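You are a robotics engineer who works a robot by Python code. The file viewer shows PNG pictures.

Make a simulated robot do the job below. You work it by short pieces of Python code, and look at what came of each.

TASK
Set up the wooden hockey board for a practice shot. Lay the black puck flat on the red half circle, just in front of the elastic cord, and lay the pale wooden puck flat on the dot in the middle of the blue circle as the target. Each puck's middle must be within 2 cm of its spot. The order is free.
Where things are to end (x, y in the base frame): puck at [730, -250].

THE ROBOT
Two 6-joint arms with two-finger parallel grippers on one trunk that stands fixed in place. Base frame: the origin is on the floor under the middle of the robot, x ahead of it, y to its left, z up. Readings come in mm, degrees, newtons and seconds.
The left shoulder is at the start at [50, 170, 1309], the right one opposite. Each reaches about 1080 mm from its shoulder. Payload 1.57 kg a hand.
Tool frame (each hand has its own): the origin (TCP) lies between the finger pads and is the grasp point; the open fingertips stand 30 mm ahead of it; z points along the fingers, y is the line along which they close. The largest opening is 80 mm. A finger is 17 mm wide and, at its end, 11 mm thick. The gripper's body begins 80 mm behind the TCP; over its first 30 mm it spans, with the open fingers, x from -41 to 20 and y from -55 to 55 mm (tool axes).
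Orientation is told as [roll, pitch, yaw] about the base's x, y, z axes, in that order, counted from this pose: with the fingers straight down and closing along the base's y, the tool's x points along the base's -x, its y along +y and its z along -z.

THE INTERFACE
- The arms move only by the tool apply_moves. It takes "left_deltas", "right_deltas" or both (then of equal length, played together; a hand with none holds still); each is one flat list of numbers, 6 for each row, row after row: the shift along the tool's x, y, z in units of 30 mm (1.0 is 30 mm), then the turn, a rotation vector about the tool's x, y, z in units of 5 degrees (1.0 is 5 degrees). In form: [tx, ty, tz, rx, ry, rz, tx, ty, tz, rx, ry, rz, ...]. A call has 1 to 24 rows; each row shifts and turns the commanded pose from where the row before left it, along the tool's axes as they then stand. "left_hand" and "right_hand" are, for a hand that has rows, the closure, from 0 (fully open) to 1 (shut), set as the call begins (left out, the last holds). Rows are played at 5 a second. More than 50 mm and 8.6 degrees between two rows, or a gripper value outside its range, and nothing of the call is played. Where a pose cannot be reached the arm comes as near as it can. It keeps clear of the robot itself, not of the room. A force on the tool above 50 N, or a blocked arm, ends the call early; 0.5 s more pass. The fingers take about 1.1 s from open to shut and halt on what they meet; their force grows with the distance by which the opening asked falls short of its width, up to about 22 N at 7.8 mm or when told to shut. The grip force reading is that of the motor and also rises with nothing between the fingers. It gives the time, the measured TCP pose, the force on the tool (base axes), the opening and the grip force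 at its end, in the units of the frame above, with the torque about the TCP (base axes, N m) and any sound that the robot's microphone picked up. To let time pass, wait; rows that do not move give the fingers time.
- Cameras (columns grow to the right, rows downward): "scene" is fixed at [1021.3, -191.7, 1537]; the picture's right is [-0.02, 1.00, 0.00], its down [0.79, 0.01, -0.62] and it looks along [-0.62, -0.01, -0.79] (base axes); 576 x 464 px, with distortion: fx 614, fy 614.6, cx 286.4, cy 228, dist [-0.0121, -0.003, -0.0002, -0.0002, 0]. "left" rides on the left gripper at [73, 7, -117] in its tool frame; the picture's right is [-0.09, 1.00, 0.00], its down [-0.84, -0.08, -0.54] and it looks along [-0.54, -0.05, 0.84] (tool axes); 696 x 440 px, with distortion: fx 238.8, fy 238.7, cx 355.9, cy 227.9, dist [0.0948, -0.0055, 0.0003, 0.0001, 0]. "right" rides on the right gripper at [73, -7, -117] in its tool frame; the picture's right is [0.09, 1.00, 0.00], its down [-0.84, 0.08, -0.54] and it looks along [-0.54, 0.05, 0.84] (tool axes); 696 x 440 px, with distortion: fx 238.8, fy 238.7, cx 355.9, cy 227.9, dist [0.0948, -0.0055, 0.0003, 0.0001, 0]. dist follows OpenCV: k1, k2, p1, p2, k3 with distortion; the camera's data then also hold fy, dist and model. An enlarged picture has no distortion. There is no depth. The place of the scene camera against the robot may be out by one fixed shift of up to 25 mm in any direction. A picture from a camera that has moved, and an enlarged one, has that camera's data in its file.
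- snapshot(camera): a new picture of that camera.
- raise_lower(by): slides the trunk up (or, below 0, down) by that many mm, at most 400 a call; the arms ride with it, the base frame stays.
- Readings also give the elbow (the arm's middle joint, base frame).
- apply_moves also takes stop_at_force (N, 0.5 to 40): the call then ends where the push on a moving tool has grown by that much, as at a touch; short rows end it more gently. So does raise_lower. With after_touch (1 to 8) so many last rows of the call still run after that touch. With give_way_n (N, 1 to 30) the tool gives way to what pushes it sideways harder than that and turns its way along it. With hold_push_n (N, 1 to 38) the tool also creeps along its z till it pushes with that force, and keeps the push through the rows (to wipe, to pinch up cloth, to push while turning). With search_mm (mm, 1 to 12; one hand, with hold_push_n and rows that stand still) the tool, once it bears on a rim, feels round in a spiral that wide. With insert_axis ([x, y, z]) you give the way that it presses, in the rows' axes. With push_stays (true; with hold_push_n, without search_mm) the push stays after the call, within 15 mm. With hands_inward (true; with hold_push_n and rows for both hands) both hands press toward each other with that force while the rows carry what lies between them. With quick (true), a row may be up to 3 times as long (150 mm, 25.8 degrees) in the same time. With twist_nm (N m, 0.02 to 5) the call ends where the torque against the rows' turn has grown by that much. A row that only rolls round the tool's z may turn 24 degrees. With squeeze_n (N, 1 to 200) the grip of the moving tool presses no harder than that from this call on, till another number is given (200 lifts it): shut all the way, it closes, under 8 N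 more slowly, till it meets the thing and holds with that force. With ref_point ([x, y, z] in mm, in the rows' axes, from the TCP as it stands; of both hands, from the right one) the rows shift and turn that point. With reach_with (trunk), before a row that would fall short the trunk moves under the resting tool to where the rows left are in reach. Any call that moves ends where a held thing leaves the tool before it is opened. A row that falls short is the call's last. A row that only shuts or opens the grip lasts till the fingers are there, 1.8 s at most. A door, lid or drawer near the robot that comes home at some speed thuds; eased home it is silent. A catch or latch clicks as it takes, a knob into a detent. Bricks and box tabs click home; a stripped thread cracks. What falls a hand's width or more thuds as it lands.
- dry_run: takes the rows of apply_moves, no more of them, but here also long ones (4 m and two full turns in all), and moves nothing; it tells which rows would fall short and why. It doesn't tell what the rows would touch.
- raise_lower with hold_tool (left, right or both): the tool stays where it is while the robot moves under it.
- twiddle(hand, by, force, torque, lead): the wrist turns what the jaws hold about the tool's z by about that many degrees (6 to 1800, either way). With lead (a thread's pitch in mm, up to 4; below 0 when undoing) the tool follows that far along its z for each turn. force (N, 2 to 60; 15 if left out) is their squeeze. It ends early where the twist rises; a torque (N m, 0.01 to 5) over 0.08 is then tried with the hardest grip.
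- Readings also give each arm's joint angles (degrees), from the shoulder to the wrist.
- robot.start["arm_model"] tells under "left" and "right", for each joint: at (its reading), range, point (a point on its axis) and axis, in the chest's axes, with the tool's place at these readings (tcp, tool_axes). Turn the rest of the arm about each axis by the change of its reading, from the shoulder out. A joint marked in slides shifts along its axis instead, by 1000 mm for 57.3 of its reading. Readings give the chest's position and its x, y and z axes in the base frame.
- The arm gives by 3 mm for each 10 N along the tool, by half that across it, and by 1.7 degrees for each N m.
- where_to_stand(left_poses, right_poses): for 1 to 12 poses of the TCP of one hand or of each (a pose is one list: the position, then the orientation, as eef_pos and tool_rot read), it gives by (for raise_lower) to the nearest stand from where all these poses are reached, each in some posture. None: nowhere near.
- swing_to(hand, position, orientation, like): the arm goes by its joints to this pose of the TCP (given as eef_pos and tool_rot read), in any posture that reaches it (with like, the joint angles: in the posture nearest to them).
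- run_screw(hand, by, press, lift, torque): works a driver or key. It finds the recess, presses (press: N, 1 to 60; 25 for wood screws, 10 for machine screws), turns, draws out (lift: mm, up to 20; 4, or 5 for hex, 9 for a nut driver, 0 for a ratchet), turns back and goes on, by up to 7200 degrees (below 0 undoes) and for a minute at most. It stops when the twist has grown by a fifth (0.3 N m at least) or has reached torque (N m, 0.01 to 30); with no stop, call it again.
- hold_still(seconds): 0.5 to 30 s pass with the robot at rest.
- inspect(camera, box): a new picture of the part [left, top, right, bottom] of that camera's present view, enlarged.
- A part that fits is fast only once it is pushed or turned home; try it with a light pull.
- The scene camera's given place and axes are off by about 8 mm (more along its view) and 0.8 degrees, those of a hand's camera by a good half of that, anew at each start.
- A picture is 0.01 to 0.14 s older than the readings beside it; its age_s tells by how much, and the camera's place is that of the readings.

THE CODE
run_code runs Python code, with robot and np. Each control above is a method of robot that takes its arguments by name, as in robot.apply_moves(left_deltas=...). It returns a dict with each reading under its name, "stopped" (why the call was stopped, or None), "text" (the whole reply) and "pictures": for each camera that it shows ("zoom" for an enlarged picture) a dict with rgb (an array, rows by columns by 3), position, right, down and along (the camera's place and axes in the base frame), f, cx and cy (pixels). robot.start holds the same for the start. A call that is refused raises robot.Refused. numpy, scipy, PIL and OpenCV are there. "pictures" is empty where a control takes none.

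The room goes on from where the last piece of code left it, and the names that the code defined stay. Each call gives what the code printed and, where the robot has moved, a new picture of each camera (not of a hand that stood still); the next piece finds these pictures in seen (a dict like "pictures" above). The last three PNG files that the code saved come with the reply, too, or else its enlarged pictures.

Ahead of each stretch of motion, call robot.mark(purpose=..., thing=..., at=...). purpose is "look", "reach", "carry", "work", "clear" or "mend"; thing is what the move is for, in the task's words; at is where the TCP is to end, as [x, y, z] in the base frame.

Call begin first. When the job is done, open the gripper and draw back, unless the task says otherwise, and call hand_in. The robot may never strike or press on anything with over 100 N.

Request:
begin()

```text
The code runs in /workdir/runs/start0.
clock: 0.0
left_eef_pos: [769.3, -14.3, 1088.2]
left_tool_rot: [0.0, 0.0, 0.0]
left_ft_force: [-0.1, 0.1, 0.8]
left_torque: [-0.02, 0.02, 0.03]
left_gripper_width: 80.1
left_grip_force: 0.1
left_joint angles: [-14.3, 0.0, 8.9, 10.7, 0.0, -90.0, 14.3]
left_elbow: [674.6, 11.1, 1309.9]
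right_eef_pos: [458.7, -450.8, 1088.1]
right_tool_rot: [0.0, -0.1, 0.1]
right_ft_force: [-0.2, -1.3, 0.7]
right_torque: [0.0, -0.01, -0.01]
right_gripper_width: 80.0
right_grip_force: 0.1
right_joint angles: [34.3, 0.0, 2.7, 2.7, -0.1, -89.9, -34.3]
right_elbow: [376.1, -389.5, 1312.0]
trunk travel left (down, up): [-814.0, 156.0]
chest position: [0.4, -0.8, 1308.1]
chest axes: [[1.0, 0.0, -0.0005], [0.0, 1.0, 0.0006], [0.0005, -0.0006, 1.0]]
at 0 s; pictures: scene, right, left
```

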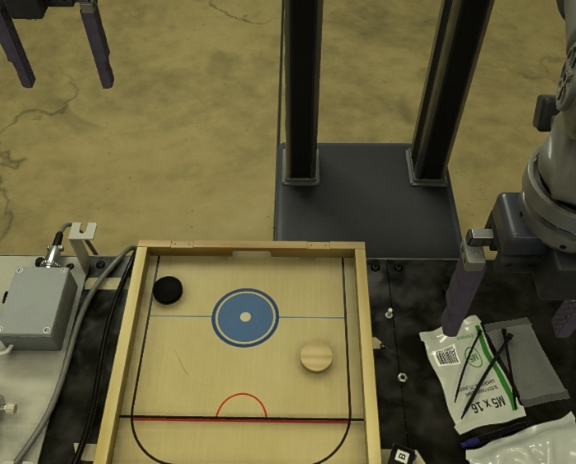

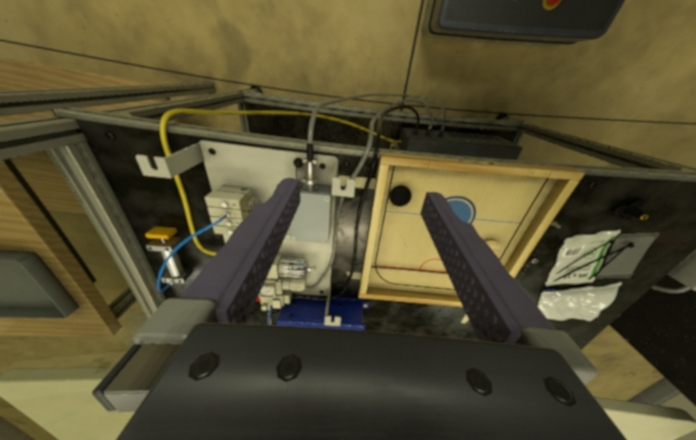

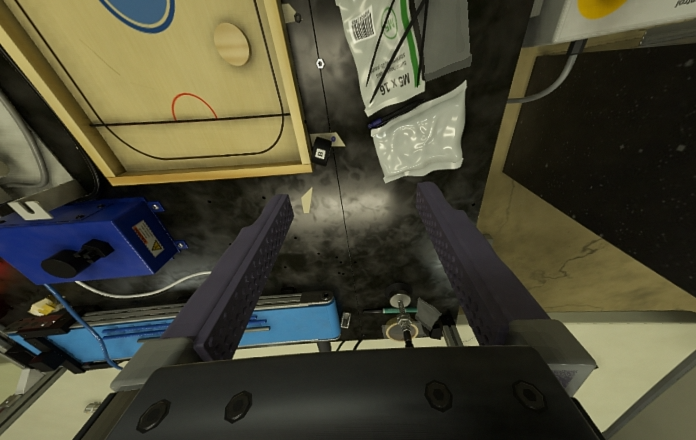

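```python
from PIL import Image
import cv2
S=robot.start
print(S.keys())
for k,p in S['pictures'].items():
    print(k,{a:(np.round(b,4).tolist() if not isinstance(b,str) else b) for a,b in p.items() if a!='rgb'})
print(S['arm_model'])
z1=robot.inspect(camera='scene',box=[90,225,400,464])
print({a:b for a,b in z1['pictures']['zoom'].items() if a!='rgb'}, z1['pictures']['zoom']['rgb'].shape)
z2=robot.inspect(camera='left',box=[60,0,350,200])
z3=robot.inspect(camera='right',box=[340,130,600,320])
```

```text
dict_keys(['stopped', 'text', 'clock', 'left_eef_pos', 'left_tool_rot', 'left_ft_force', 'left_torque', 'left_gripper_width', 'left_grip_force', 'left_joint angles', 'left_elbow', 'right_eef_pos', 'right_tool_rot', 'right_ft_force', 'right_torque', 'right_gripper_width', 'right_grip_force', 'right_joint angles', 'right_elbow', 'trunk travel left (down, up)', 'chest position', 'chest axes', 'pictures', 'arm_model'])
scene {'position': [1021.3, -191.7, 1537.0], 'right': [-0.0175, 0.9998, 0.0], 'down': [0.7865, 0.0138, -0.6175], 'along': [-0.6174, -0.0108, -0.7866], 'f': 614.0, 'cx': 286.4, 'cy': 228.0, 'fy': 614.6, 'dist': [-0.0121, -0.003, -0.0002, -0.0002, 0.0], 'model': 'radial', 'age_s': 0.074}
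right {'position': [384.9, -455.2, 1205.3], 'right': [-0.0916, 0.9958, -0.0033], 'down': [0.8369, 0.0788, 0.5417], 'along': [0.5397, 0.0469, -0.8406], 'f': 238.8, 'cx': 355.9, 'cy': 227.9, 'fy': 238.7, 'dist': [0.0948, -0.0055, 0.0003, 0.0001, 0.0], 'model': 'radial', 'age_s': 0.019}
left {'position': [694.5, -8.5, 1204.9], 'right': [0.0909, 0.9958, -0.0001], 'down': [0.8368, -0.0764, 0.5421], 'along': [0.5399, -0.0494, -0.8403], 'f': 238.8, 'cx': 355.9, 'cy': 227.9, 'fy': 238.7, 'dist': [0.0948, -0.0055, 0.0003, 0.0001, 0.0], 'model': 'radial', 'age_s': 0.036}
{'left': {'at': [-14.32, 0.0, 8.91, 10.72, 0.0, -90.0, 14.32], 'range': [[-107.0, 107.0], [0.0, 0.0], [0.0, 14.0], [0.0, 14.0], [-164.0, 164.0], [-115.0, 115.0], [-172.0, 172.0]], 'point': [[49.4, 170.8, -109.4], [49.4, 170.8, 0.6], [471.3, 63.1, 0.9], [672.0, 11.9, 1.0], [672.0, 11.9, 1.0], [768.9, -12.9, 1.1], [768.9, -12.9, -63.9]], 'axis': [[-0.0005, 0.0006, 1.0], [0.0, 0.0, 0.0], [0.9689, -0.2474, 0.0006], [0.9689, -0.2474, 0.0006], [-0.9689, 0.2474, -0.0006], [-0.2474, -0.9689, 0.0004], [-0.0004, 0.0006, 1.0]], 'slides': [False, False, True, True, False, False, False], 'tcp': [769.0, -13.0, -219.0], 'tool_axes': [[-1.0, 0.0001, -0.0004], [0.0, 1.0, -0.0006], [0.0004, -0.0006, -1.0]]}, 'right': {'at': [34.3, 0.0, 2.7, 2.7, -0.06, -89.92, -34.25], 'range': [[-107.0, 107.0], [0.0, 0.0], [0.0, 14.0], [0.0, 14.0], [-164.0, 164.0], [-115.0, 115.0], [-172.0, 172.0]], 'point': [[49.4, -169.2, -109.2], [49.4, -169.2, 0.8], [319.6, -353.5, 1.1], [375.1, -391.3, 1.1], [375.1, -391.3, 1.1], [457.7, -447.6, 1.2], [457.7, -447.8, -63.8]], 'axis': [[0.0005, -0.0006, -1.0], [0.0, 0.0, 0.0], [0.8261, -0.5635, 0.0007], [0.8261, -0.5635, 0.0007], [0.8261, -0.5635, 0.0007], [-0.5635, -0.8261, 0.0013], [0.0011, -0.0023, -1.0]],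 'slides': [False, False, True, True, False, False, False], 'tcp': [457.9, -448.2, -218.8], 'tool_axes': [[-1.0, 0.0008, -0.0011], [0.0008, 1.0, -0.0023], [0.0011, -0.0023, -1.0]]}}
{'position': array([1021.3, -191.7, 1537. ]), 'right': array([-0.0175,  0.9998,  0.    ]), 'down': array([ 0.7865,  0.0138, -0.6175]), 'along': array([-0.6174, -0.0108, -0.7866]), 'f': 1137.3, 'cx': 364.9, 'cy': 20.3, 'age_s': 0.074} (461, 576, 3)
at 0 s; pictures: 002_zoom.png, 003_zoom.png, 004_zoom.png
```

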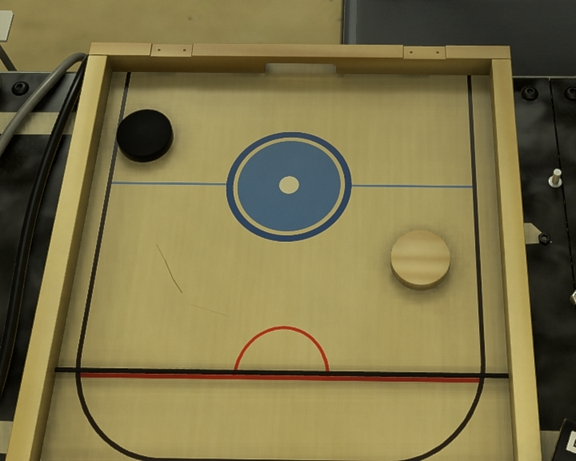

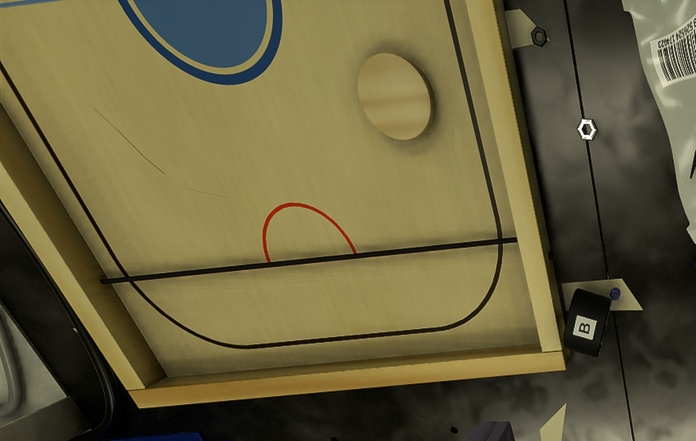

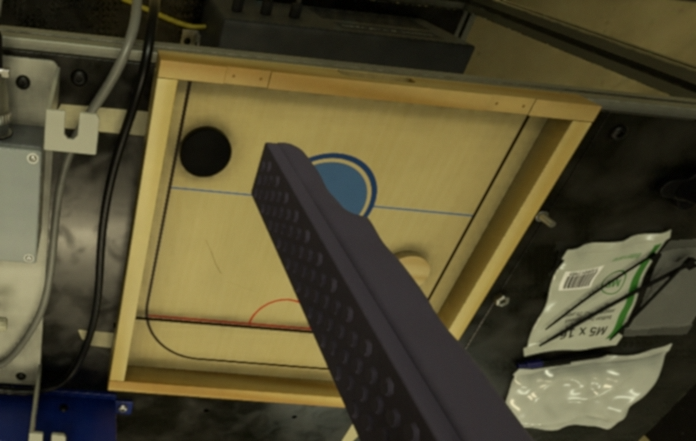

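```python
Z={}
def zoom(name,cam,box,save=True):
    r=robot.inspect(camera=cam,box=box)
    p=r['pictures']['zoom']; Z[name]=p
    print(name,p['rgb'].shape,p['f'],p['cx'],p['cy'])
    return p
Z['s0']=z1['pictures']['zoom'];Z['l0']=z2['pictures']['zoom'];Z['r0']=z3['pictures']['zoom']
zoom('s1','scene',[120,235,240,335])
zoom('s2','scene',[270,310,390,410])
zoom('s3','scene',[180,360,300,460])
```

```text
s1 (461, 576, 3) 2827.8 778.4 -32.4
s2 (461, 576, 3) 2825.4 86.9 -377.3
s3 (461, 576, 3) 2820.8 501.6 -606.5
at 0 s; pictures: 005_zoom.png, 006_zoom.png, 007_zoom.png
```

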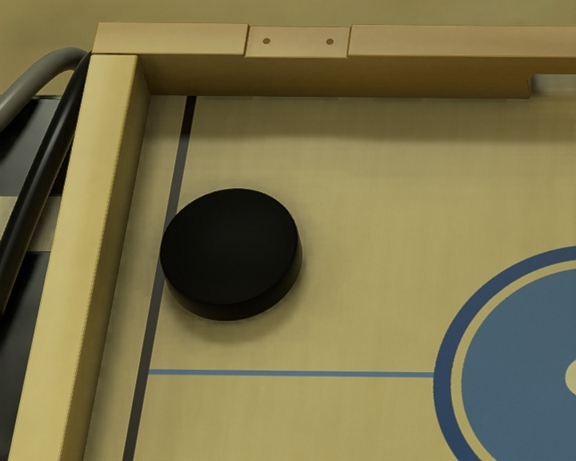

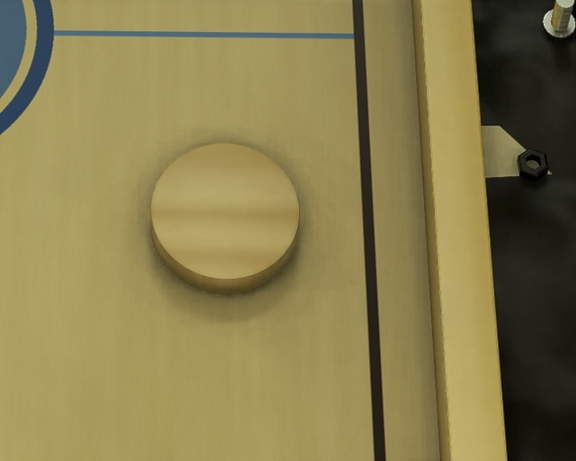

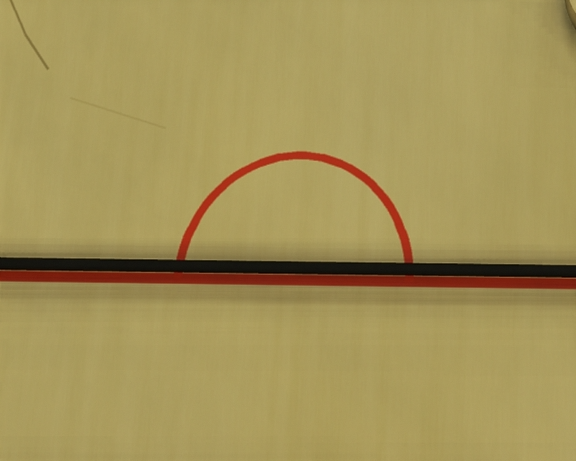

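```python
zoom('l1','left',[150,10,270,140])
zoom('r1','right',[370,145,490,230])
zoom('r2','right',[350,230,470,310])
```

```text
l1 (441, 696, 3) 872.7 845.9 741.3
r1 (441, 696, 3) 1251.1 -30.3 429.6
r2 (441, 696, 3) 1328.4 53.4 -11.4
at 0 s; pictures: 008_zoom.png, 009_zoom.png, 010_zoom.png
```

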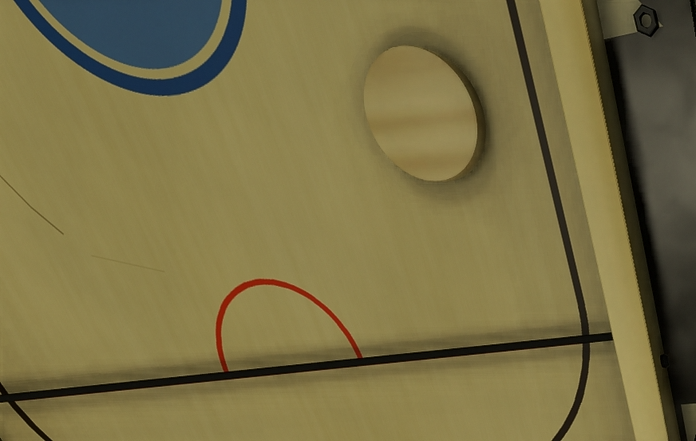

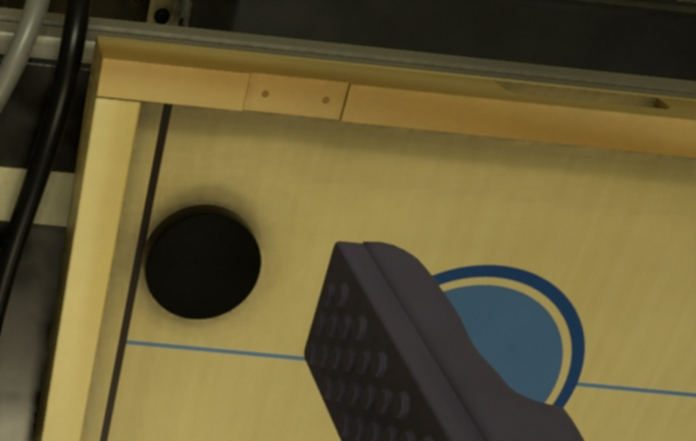

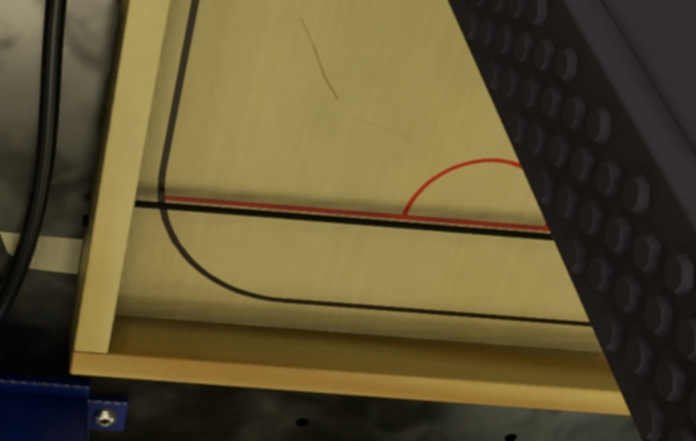

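```python
def ray(p,u,v):
    if 'dist' in p and p.get('dist') is not None:
        K=np.array([[p['f'],0,p['cx']],[0,p.get('fy',p['f']),p['cy']],[0,0,1]])
        x,y=cv2.undistortPoints(np.array([[[u,v]]],float),K,np.array(p['dist'],float))[0,0]
    else:
        x=(u-p['cx'])/p['f'];y=(v-p['cy'])/p['f']
    d=x*np.array(p['right'])+y*np.array(p['down'])+np.array(p['along'])
    return np.array(p['position'],float),d/np.linalg.norm(d)
def tri(*obs):
    A=np.zeros((3,3));b=np.zeros(3);R=[]
    for n,u,v in obs:
        o,d=ray(Z[n],u,v);M=np.eye(3)-np.outer(d,d);A+=M;b+=M@o;R.append((o,M))
    X=np.linalg.solve(A,b)
    return np.round(X,1),[round(float(np.linalg.norm(M@(X-o))),1) for o,M in R]
def onz(n,u,v,z):
    o,d=ray(Z[n] if isinstance(n,str) else n,u,v);return np.round(o+d*(z-o[2])/d[2],1)
print('scratch end s,l,r',tri(('s3',48,68),('l1',63,234),('r2',338,99)))
print('scratch end l,r',tri(('l1',63,234),('r2',338,99)))
print('scratch end s,l',tri(('s3',48,68),('l1',63,234)))
print('scratch end s,r',tri(('s3',48,68),('r2',338,99)))
print('scratch2 end',tri(('s3',165,128),('l1',163,271),('r2',410,138)))
print('scratch2 end lr',tri(('l1',163,271),('r2',410,138)))
print('pale top',tri(('s2',225,211),('l1',421,113)))
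print('black top',tri(('s1',229.5,246),('r1',202.5,267)))
print('hinge screw',tri(('s1',266,41),('r1',265,93)))
print('hinge screw2',tri(('s1',330,41.5),('r1',325.5,100)))
print('blue/black left',tri(('s1',149,372),('r1',127,343)))
print('rim corner far',tri(('l0',140,407),('r2',71,373)))
print('nut',tri(('s2',533,163),('l1',646,20)))
```

```text
scratch end s,l,r (array([ 684.7, -322.1,  801.6]), [2.3, 0.0, 2.3])
scratch end l,r (array([ 684.1, -320.6,  802.6]), [0.9, 0.9])
scratch end s,l (array([ 684.5, -324.5,  798.7]), [0.2, 0.2])
scratch end s,r (array([ 684.7, -322.1,  801.6]), [2.3, 2.3])
scratch2 end (array([ 701.2, -289.1,  800.8]), [1.4, 0.5, 1.4])
scratch2 end lr (array([ 700.4, -288.4,  801.8]), [0.5, 0.5])
pale top (array([ 661.3, -160. ,  813.8]), [1.0, 1.0])
black top (array([ 563.1, -362.7,  815.1]), [2.7, 2.7])
hinge screw (array([ 497.2, -358.3,  830.2]), [2.4, 2.4])
hinge screw2 (array([ 497.3, -339. ,  830.3]), [1.8, 1.8])
blue/black left (array([ 600.7, -382.3,  804.6]), [3.3, 3.3])
rim corner far (array([ 824.2, -409. ,  821.5]), [0.8, 0.8])
nut (array([642.9, -72.7, 810.7]), [1.7, 1.7])
at 0 s; pictures: none, as the robot has not moved
```

```python
zf=801
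for nm,n,u,v,z in [('dot','s0',289,185,zf),('arc top','s3',299,155,zf),('arc L','s3',180,268,zf),('arc R','s3',409,270,zf),
 ('arc top l','l1',265,282,zf),('arcL l','l1',226,373,zf),('arcR l','l1',361,358,zf),('arcL r','r2',406,214,zf),
 ('red line s','s3',295,280,zf),('cord s','s3',295,267,zf+6),('cord l','l1',293,367,zf+6),('cord r','r2',480,234,zf+6),
 ('blk L','s1',160.5,255,813),('blk R','s1',298,238,813),('blk T','s1',237,188,813),('blk B','s1',223,304,813),('blk BB','s1',226,320,801),
 ('pale L','s2',151,211,813),('pale R','s2',299,211,813),('pale T','s2',224,143,813),('pale B','s2',226,279,813),('pale BB','s2',226,294,801),
 ('wall floor L','s1',125,246,zf),('wall top L in','s1',101,246,826),('wall top L out','s1',53,246,826),('wall floor near','s1',230,97,zf),('wall top near','s1',230,55,826),
 ('wall floor R','s2',425,211,zf),('wall R top out','s2',487,211,826),
 ('blk r','r1',202.5,267,813),('pale l','l1',421,113,813),('dot?','r1',500,372,zf)]:
    print(nm,onz(n,u,v,z))
for z in (801,804,807,810,813):
    print(z,onz('s3',295,267,z),onz('l1',293,367,z),onz('r2',480,234,z))
```

```text
dot [ 599.3 -255.2  801. ]
arc top [ 709.5 -252.6  801. ]
arc L [ 741.7 -282.4  801. ]
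arc R [ 741.2 -221.3  801. ]
arc top l [ 708.5 -249.7  801. ]
arcL l [ 740.7 -282.2  801. ]
arcR l [ 740.1 -221.7  801. ]
arcL r [ 739.5 -280.1  801. ]
red line s [ 744.4 -251.5  801. ]
cord s [ 743.2 -251.2  807. ]
cord l [ 740.3 -248.7  807. ]
cord r [ 742.  -250.4  807. ]
blk L [ 566.4 -385.9  813. ]
blk R [ 559.6 -345.2  813. ]
blk T [ 541.9 -366.2  813. ]
blk B [ 583.2 -364.7  813. ]
blk BB [ 581.5 -365.9  801. ]
pale L [ 662.1 -180.   813. ]
pale R [ 661.4 -138.6  813. ]
pale T [ 640.6 -159.3  813. ]
pale B [ 682.2 -159.3  813. ]
pale BB [ 681.1 -158.8  801. ]
wall floor L [ 555.8 -400.5  801. ]
wall top L in [ 571.8 -400.6  826. ]
wall top L out [ 572.  -414.8  826. ]
wall floor near [ 499.2 -376.   801. ]
wall top near [ 500.9 -372.   826. ]
wall floor R [ 654.8 -101.9  801. ]
wall R top out [666.9 -87.9 826. ]
blk r [ 563.  -359.7  813. ]
pale l [ 660.5 -161.1  813. ]
dot? [ 600.5 -238.2  801. ]
801 [ 740.9 -251.7  801. ] [ 741.  -252.3  801. ] [ 747.4 -247.4  801. ]
804 [ 742.  -251.5  804. ] [ 740.6 -250.5  804. ] [ 744.7 -248.9  804. ]
807 [ 743.2 -251.2  807. ] [ 740.3 -248.7  807. ] [ 742.  -250.4  807. ]
810 [ 744.3 -251.   810. ] [ 739.9 -246.9  810. ] [ 739.3 -252.   810. ]
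813 [ 745.4 -250.8  813. ] [ 739.6 -245.1  813. ] [ 736.6 -253.5  813. ]
at 0 s; pictures: none, as the robot has not moved
```

```python
def T(f,**k):
    try:
        r=f(**k);print(r['text']);return r
    except robot.Refused as e: print('REFUSED',e)
r=T(robot.dry_run,right_deltas=[0,0,1,0,0,0]*9)
print('--')
r=T(robot.dry_run,right_deltas=[-103/30,87/30,0,0,0,0, 0,0,0,0,0,18, 0,0,255/30,0,0,0])
print('--')
r=T(robot.where_to_stand,right_poses=[[562,-364,834,0,0,90],[718,-251,834,0,0,0]])
r=T(robot.where_to_stand,right_poses=[[562,-364,834,0,0,90],[718,-251,834,0,0,0],[718,-251,880,0,0,0]])
print('--')
r=T(robot.dry_run,right_deltas=[0,0,1,0,0,0]*9,left_deltas=[0,0,1,0,0,0]*9)
```

```text
right hand would fall short: row 1, 2, 3, 4, 5, 6, 7, 8, 9 (row 1: the arm can't take that pose from this posture; short by 30.0 mm and 0.0 degrees; no clear posture reaches the last pose from here; with reach_with the robot looks for a place from which the rows are in reach)
--
right hand would fall short: row 3 (row 3: the arm can't take that pose from this posture; short by 255.0 mm and 0.0 degrees; no clear posture reaches the last pose from here; with reach_with the robot looks for a place from which the rows are in reach)
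--
by: None
by: None
--
left hand would fall short: row 1, 2, 3, 4, 5, 6, 7, 8, 9 (row 1: the arm can't take that pose from this posture; short by 30.0 mm and 0.0 degrees; no clear posture reaches the last pose from here; with reach_with the robot looks for a place from which the rows are in reach)
right hand would fall short: row 1, 2, 3, 4, 5, 6, 7, 8, 9 (row 1: the arm can't take that pose from this posture; short by 30.0 mm and 0.0 degrees; no clear posture reaches the last pose from here; with reach_with the robot looks for a place from which the rows are in reach)
at 0 s; pictures: scene
```

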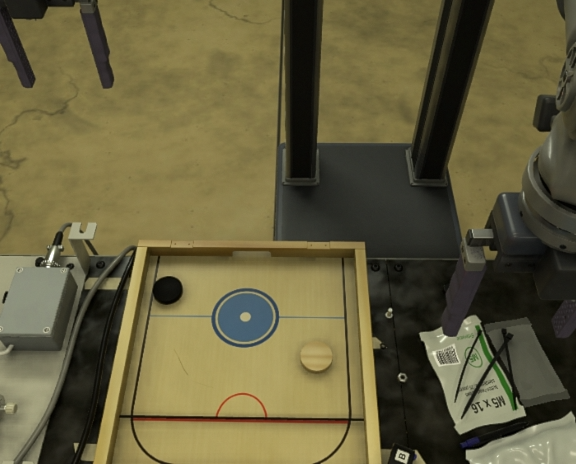

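```python
for ps in ([[562,-364,834,0,0,90]],[[562,-364,834,0,0,-90]],[[718,-251,834,0,0,0]],[[718,-251,838,0,0,0]],[[718,-251,1088,0,0,0]],[[718,-251,888,0,0,0]]):
    print(ps);r=T(robot.where_to_stand,right_poses=ps)
print('left')
for ps in ([[661,-160,834,0,0,0]],[[661,-160,838,0,0,0]],[[599,-255,838,0,0,0]]):
    print(ps);r=T(robot.where_to_stand,left_poses=ps)
zoom('s4','scene',[380,240,576,464])
zoom('s5','scene',[0,200,180,464])
zoom('l2','left',[280,0,560,230])
```

```text
[[562, -364, 834, 0, 0, 90]]
by: None
[[562, -364, 834, 0, 0, -90]]
by: None
[[718, -251, 834, 0, 0, 0]]
by: None
[[718, -251, 838, 0, 0, 0]]
by: None
[[718, -251, 1088, 0, 0, 0]]
by: 0.0
[[718, -251, 888, 0, 0, 0]]
by: -200.0
left
[[661, -160, 834, 0, 0, 0]]
by: None
[[661, -160, 838, 0, 0, 0]]
by: None
[[599, -255, 838, 0, 0, 0]]
by: None
s4 (461, 576, 3) 1256.8 -32.4 -24.6
s5 (461, 576, 3) 1067.7 516.7 48.5
l2 (441, 696, 3) 491.6 227.0 436.2
at 0 s; pictures: scene, 026_zoom.png, 027_zoom.png, 028_zoom.png
```

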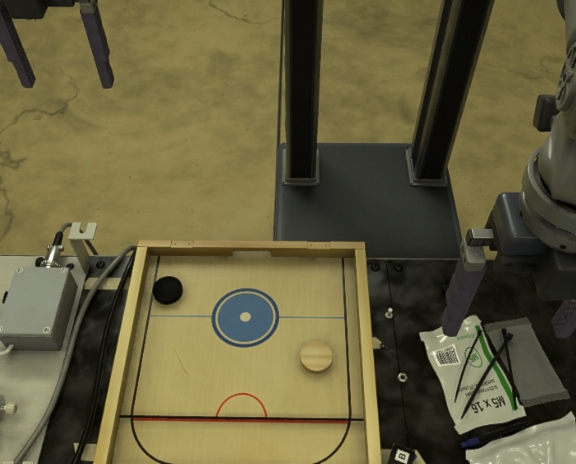

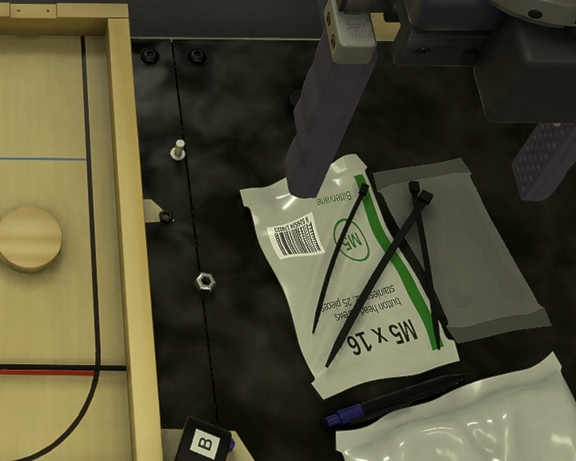

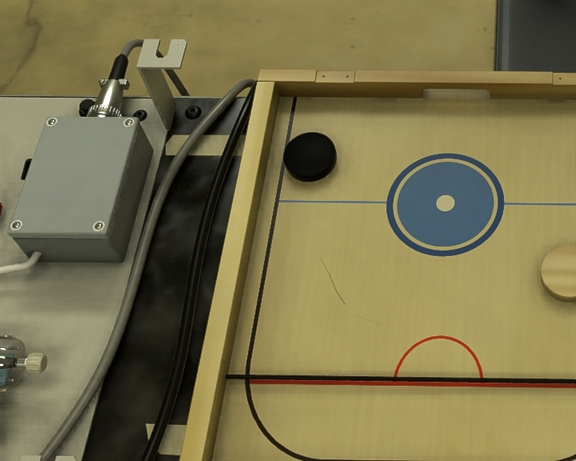

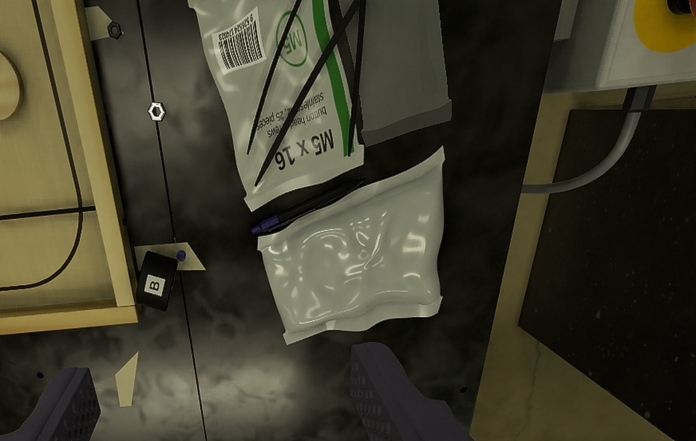

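```python
print('silver nut',tri(('s4',205,281),('l2',157,111)))
print('black nut',tri(('s4',167,216),('l2',114,30)))
print('bag corner',tri(('s4',325,398),('l2',249,211)))
print('grey corner',tri(('s4',551,326),('l2',452,119)))
print('bag2 corner',tri(('s4',557,353),('l2',444,146)))
print('bracket',tri(('s5',163,54),('r0',72,133)))
print('box screw',tri(('s5',131,123),('r0',32,158)))
for u in (140,250): print('edge',onz('s4',u,39,797))
print('edge',onz('s5',220,98,797))
for z in (825,830,833,835,840,850,860,870,880,788,800):
    print(z,robot.where_to_stand(right_poses=[[718,-251,z,0,0,0]])['text'])
zoom('r3','right',[480,130,696,330])
zoom('s6','scene',[250,0,576,280])
```

```text
silver nut (array([687.1, -52.9, 811. ]), [2.2, 2.2])
black nut (array([643.3, -72.6, 811.7]), [2.1, 2.1])
bag corner (array([755.9,   7.6, 806.2]), [5.6, 5.6])
grey corner (array([709.8, 152.1, 802. ]), [6.1, 6.1])
bag2 corner (array([726.1, 150.7, 800.6]), [7.2, 7.2])
bracket (array([ 523.5, -466. ,  891.3]), [5.2, 5.2])
box screw (array([ 561.6, -492.9,  852.2]), [4.9, 4.9])
edge [496.5 -76.7 797. ]
edge [495.1   2.4 797. ]
edge [ 498.4 -453.1  797. ]
825 by: None
830 by: None
833 by: None
835 by: None
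840 by: None
850 by: None
860 by: None
870 by: None
880 by: None
788 by: -300.0
800 by: None
r3 (441, 696, 3) 546.0 -77.4 215.7
s6 (461, 576, 3) 1006.8 88.5 375.2
at 0 s; pictures: scene, 041_zoom.png, 042_zoom.png
```

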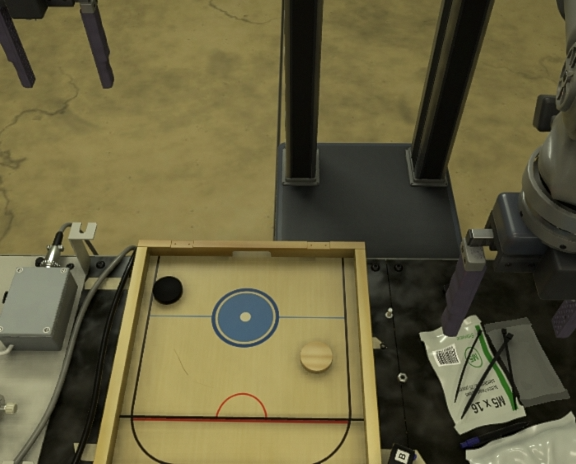

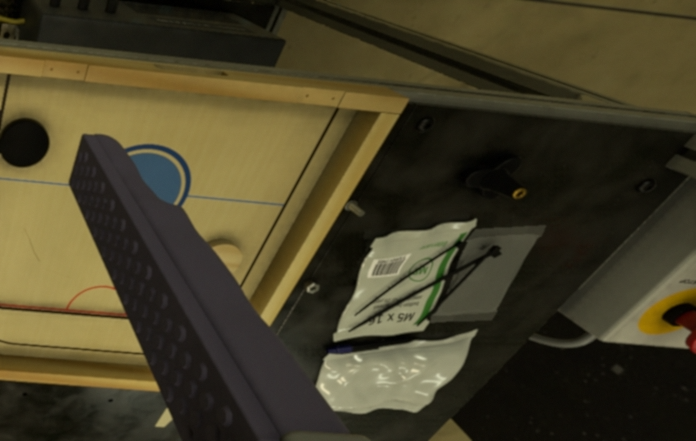

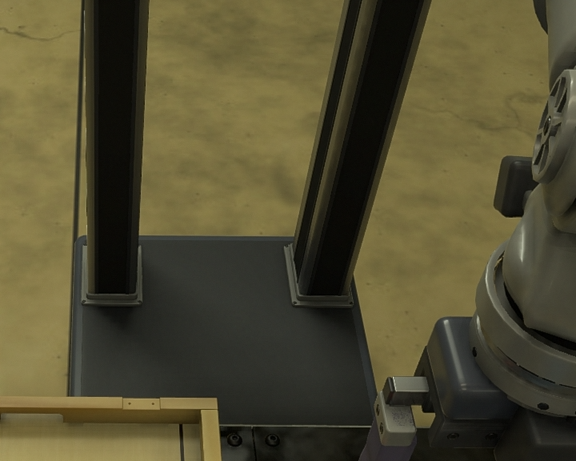

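```python
from scipy.spatial.transform import Rotation as Rot
R0=np.diag([-1.,1.,-1.])
def Rm(rpy): return Rot.from_euler('xyz',rpy,degrees=True).as_matrix()@R0
def ease(n):
    w=np.minimum(np.minimum(np.arange(n)+0.7,n-np.arange(n)-0.3),2.2); return np.cumsum(w)/w.sum()
def rows(p0,yaw0,p1,yaw1,n,sp=None,sy=None):
    sp=ease(n) if sp is None else sp; sy=ease(n) if sy is None else sy
    p0=np.array([p0[0],p0[1],0.]);p1=np.array([p1[0],p1[1],0.]);out=[];p=p0;y=yaw0
    for a,b in zip(sp,sy):
        q=p0+(p1-p0)*a;yy=yaw0+(yaw1-yaw0)*b
        d=Rm([0,0,y]).T@(q-p)/30
        out+= [d[0],d[1],0,0,0,-(yy-y)/5]; p=q;y=yy
    return [float(v) for v in out]
def show(r):
    for k in ('stopped','clock','right_eef_pos','right_tool_rot','right_ft_force','right_gripper_width','right_grip_force','left_eef_pos','left_ft_force'):
        print(k,r.get(k))
rr=rows(S['right_eef_pos'],0.1,[562.5,-363.5],-90,13)
ll=rows(S['left_eef_pos'],0,[448,68],0,13)
print(np.abs(np.reshape(rr,(-1,6))).max(0),np.abs(np.reshape(ll,(-1,6))).max(0))
d=robot.dry_run(right_deltas=rr,left_deltas=ll);print(d['text'])
if 'short' not in d['text'] or 'no row' in d['text'].lower():
    robot.mark(purpose='reach',thing='black puck',at=[562.5,-363.5,834])
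    r=robot.apply_moves(right_deltas=rr,left_deltas=ll,right_hand=0.22);show(r)
```

```text
[0.26655761 0.40426336 0.         0.         0.         1.61154472] [0.95780488 0.24533875 0.         0.         0.         0.        ]
every row is in reach
stopped None
clock 3.8
right_eef_pos [561.8, -362.4, 1088.0]
right_tool_rot [0.0, 0.0, -90.2]
right_ft_force [-0.8, 0.4, 0.0]
right_gripper_width 62.2
right_grip_force 0.1
left_eef_pos [449.0, 69.4, 1088.1]
left_ft_force [-0.4, 0.5, 0.2]
at 4 s; pictures: scene, right, left
```

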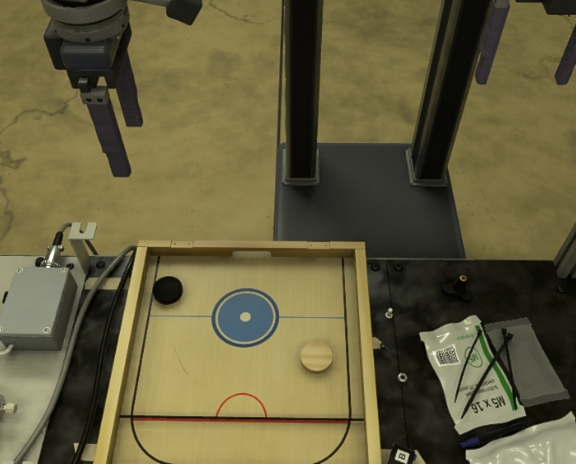

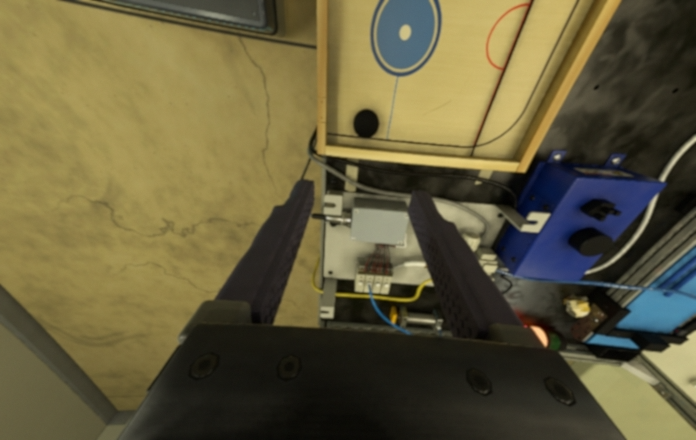

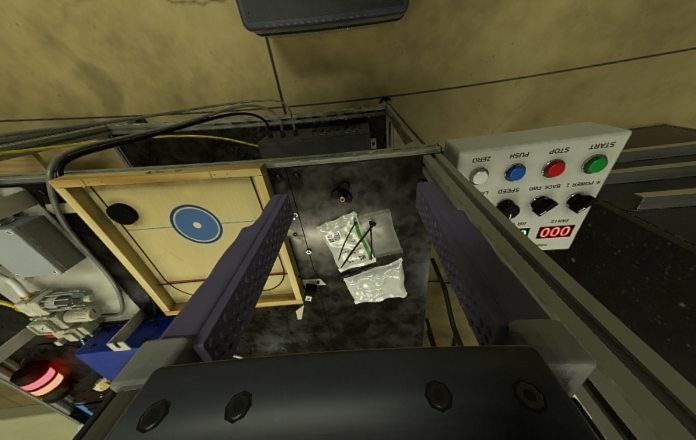

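```python
Z['L1']=seen['left'];Z['R1']=seen['right'];Z['S1']=seen['scene']
print('post base',onz('L1',424,156,797),onz('L1',436,148,797))
for z in (850,900,950,1000): print('panel',z,onz('L1',446,141,z))
print('bench edge',onz('L1',350,157,797))
zoom('r4','right',[300,0,560,170])
zoom('r5','right',[320,95,410,165])
zoom('l3','left',[60,150,320,320])
```

```text
post base [503.8 179.3 797. ] [492.8 197.7 797. ]
panel 850 [469.4 194.7 850. ]
panel 900 [456.1 178.  900. ]
panel 950 [442.8 161.3 950. ]
panel 1000 [ 429.6  144.5 1000. ]
bench edge [493.1  54.9 797. ]
r4 (441, 696, 3) 667.4 157.1 592.9
r5 (441, 696, 3) 1564.3 289.2 848.0
l3 (441, 696, 3) 627.3 744.7 202.2
at 4 s; pictures: 047_zoom.png, 048_zoom.png, 049_zoom.png
```

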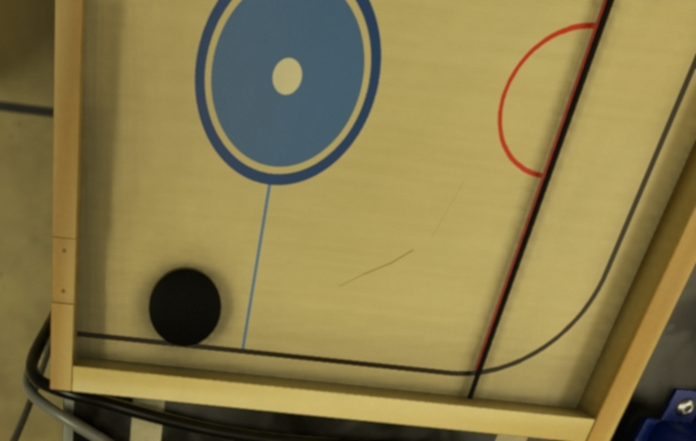

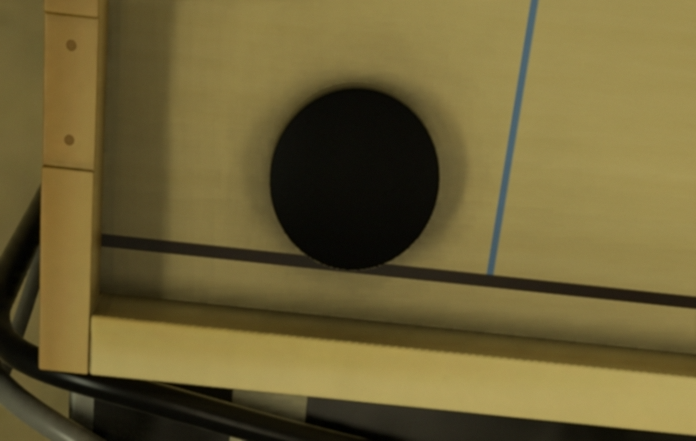

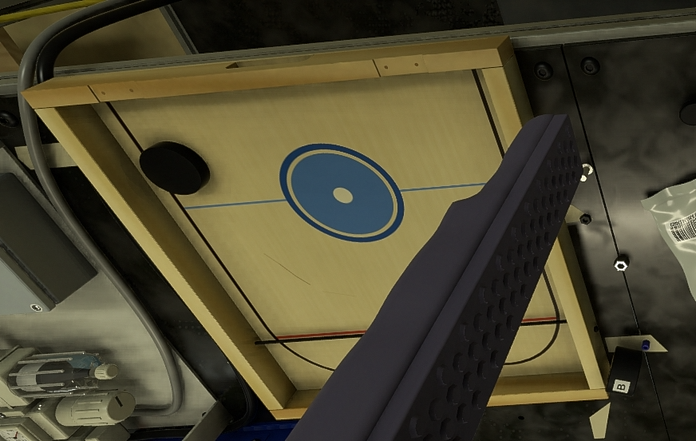

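```python
print('dot',tri(('s0',289,185),('r4',287.5,76),('l3',343,195.5)))
print('dot lr',tri(('r4',287.5,76),('l3',343,195.5)))
print('scratch',tri(('s3',48,68),('l1',63,234),('r2',338,99),('r4',413,250),('l3',310,285)))
print('scratch rr',tri(('r2',338,99),('r4',413,250)))
print('blue/black',tri(('s1',149,372),('r1',127,343),('r5',491,274),('l3',186,208)))
print('blue/black rr',tri(('r1',127,343),('r5',491,274)))
print('blk',onz('r5',354.5,181,813),onz('r5',354.5,178,807), onz('r4',287.5,76,801))
print('red ends',onz('r4',594,25,801),onz('r4',541,175,801))
robot.mark(purpose='reach',thing='black puck',at=[562,-363,834])
r=robot.raise_lower(by=-205);show(r)
```

```text
dot (array([ 605.8, -252. ,  805.2]), [4.4, 9.9, 7.4])
dot lr (array([ 609. , -252.1,  798.8]), [8.1, 8.1])
scratch (array([ 687.2, -320.1,  802.6]), [3.9, 2.6, 3.3, 10.8, 4.7])
scratch rr (array([ 702.4, -315.3,  781.3]), [3.8, 3.8])
blue/black (array([ 604.7, -379.7,  801.6]), [7.0, 3.5, 11.1, 4.9])
blue/black rr (array([ 615.2, -377. ,  780.7]), [3.7, 3.7])
blk [ 578.1 -354.9  813. ] [ 578.3 -355.2  807. ] [ 616.2 -248.9  801. ]
red ends [ 754.7 -217.6  801. ] [ 753.8 -277.1  801. ]
stopped None
clock 6.6
right_eef_pos [563.0, -362.1, 882.9]
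right_tool_rot [0.0, 0.0, -90.1]
right_ft_force [-0.2, -0.2, 0.4]
right_gripper_width 62.2
right_grip_force 0.2
left_eef_pos [448.6, 69.3, 883.1]
left_ft_force [0.5, 0.7, -0.4]
at 7 s; pictures: scene, right, left
```

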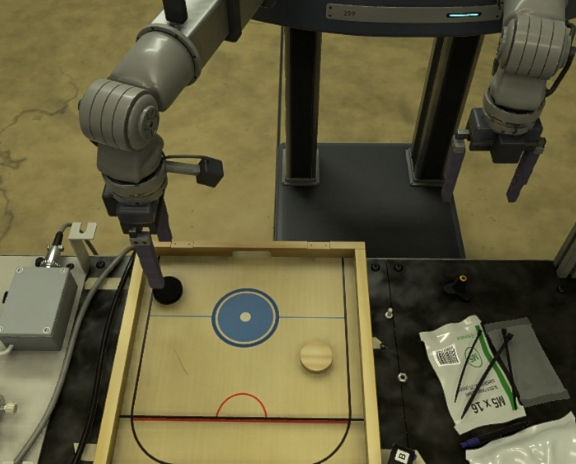

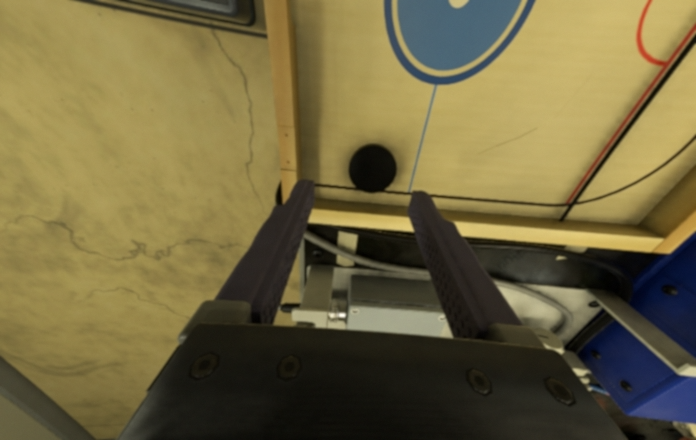

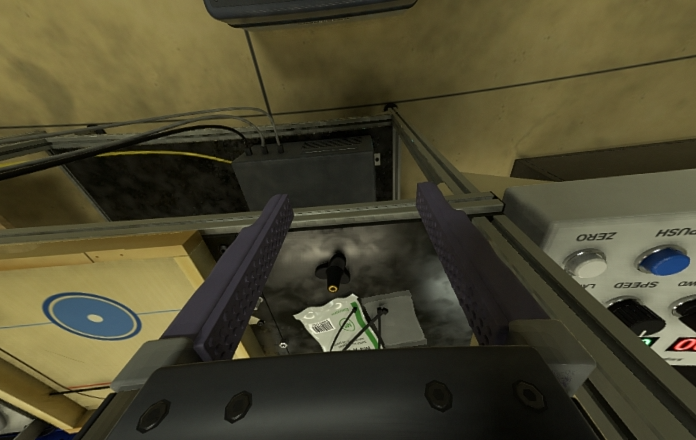

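```python
Z['L2']=seen['left'];Z['R2']=seen['right'];Z['S2']=seen['scene']
POSE={'R0':(S['right_eef_pos'],S['right_tool_rot']),'L0':(S['left_eef_pos'],S['left_tool_rot']),
'R1':([561.8,-362.4,1088.0],[0,0,-90.2]),'L1':([449.0,69.4,1088.1],[0,0,0]),'R2':(r['right_eef_pos'],r['right_tool_rot']),'L2':(r['left_eef_pos'],r['left_tool_rot'])}
zoom('r6','right',[270,110,450,225])
zoom('r7','right',[420,0,696,230])
zoom('l4','left',[0,220,240,420])
```

```text
r6 (441, 696, 3) 934.7 332.4 451.7
r7 (441, 696, 3) 491.6 -0.3 436.2
l4 (441, 696, 3) 561.8 795.7 18.2
at 7 s; pictures: 052_zoom.png, 053_zoom.png, 054_zoom.png
```

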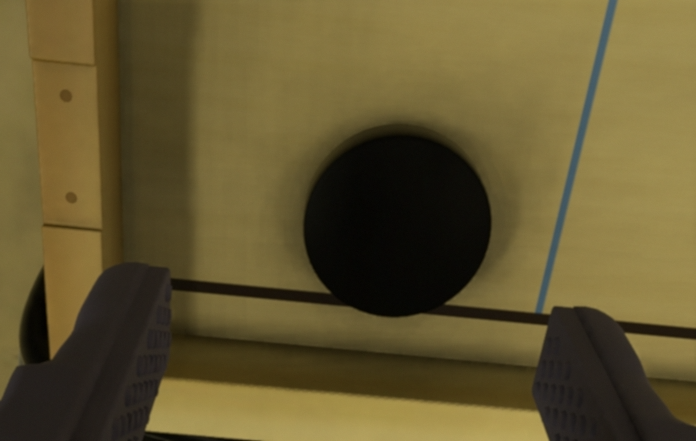

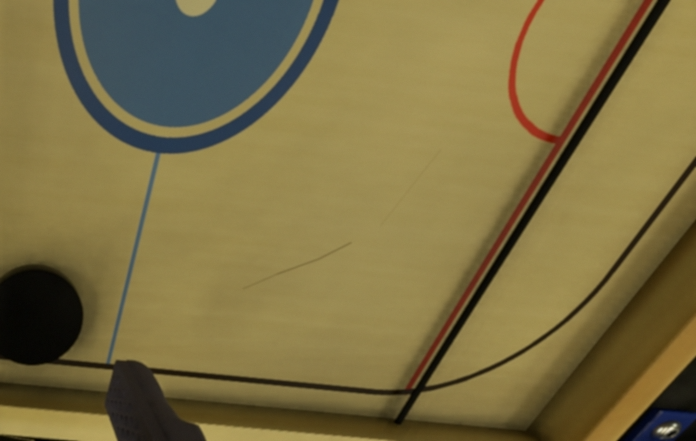

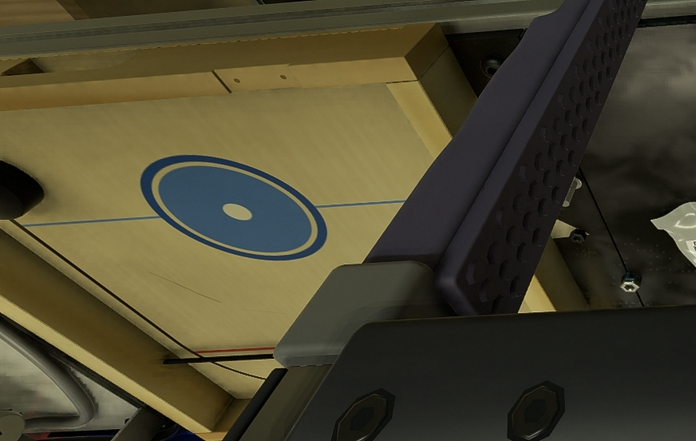

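```python
zoom('s7','scene',[110,215,220,315])
zoom('s8','scene',[430,130,550,220])
zoom('s9','scene',[200,235,370,355])
```

```text
s7 (461, 576, 3) 2830.1 847.8 59.7
s8 (461, 576, 3) 2930.2 -686.0 483.7
s9 (461, 576, 3) 2078.6 292.5 3.5
at 7 s; pictures: 055_zoom.png, 056_zoom.png, 057_zoom.png
```

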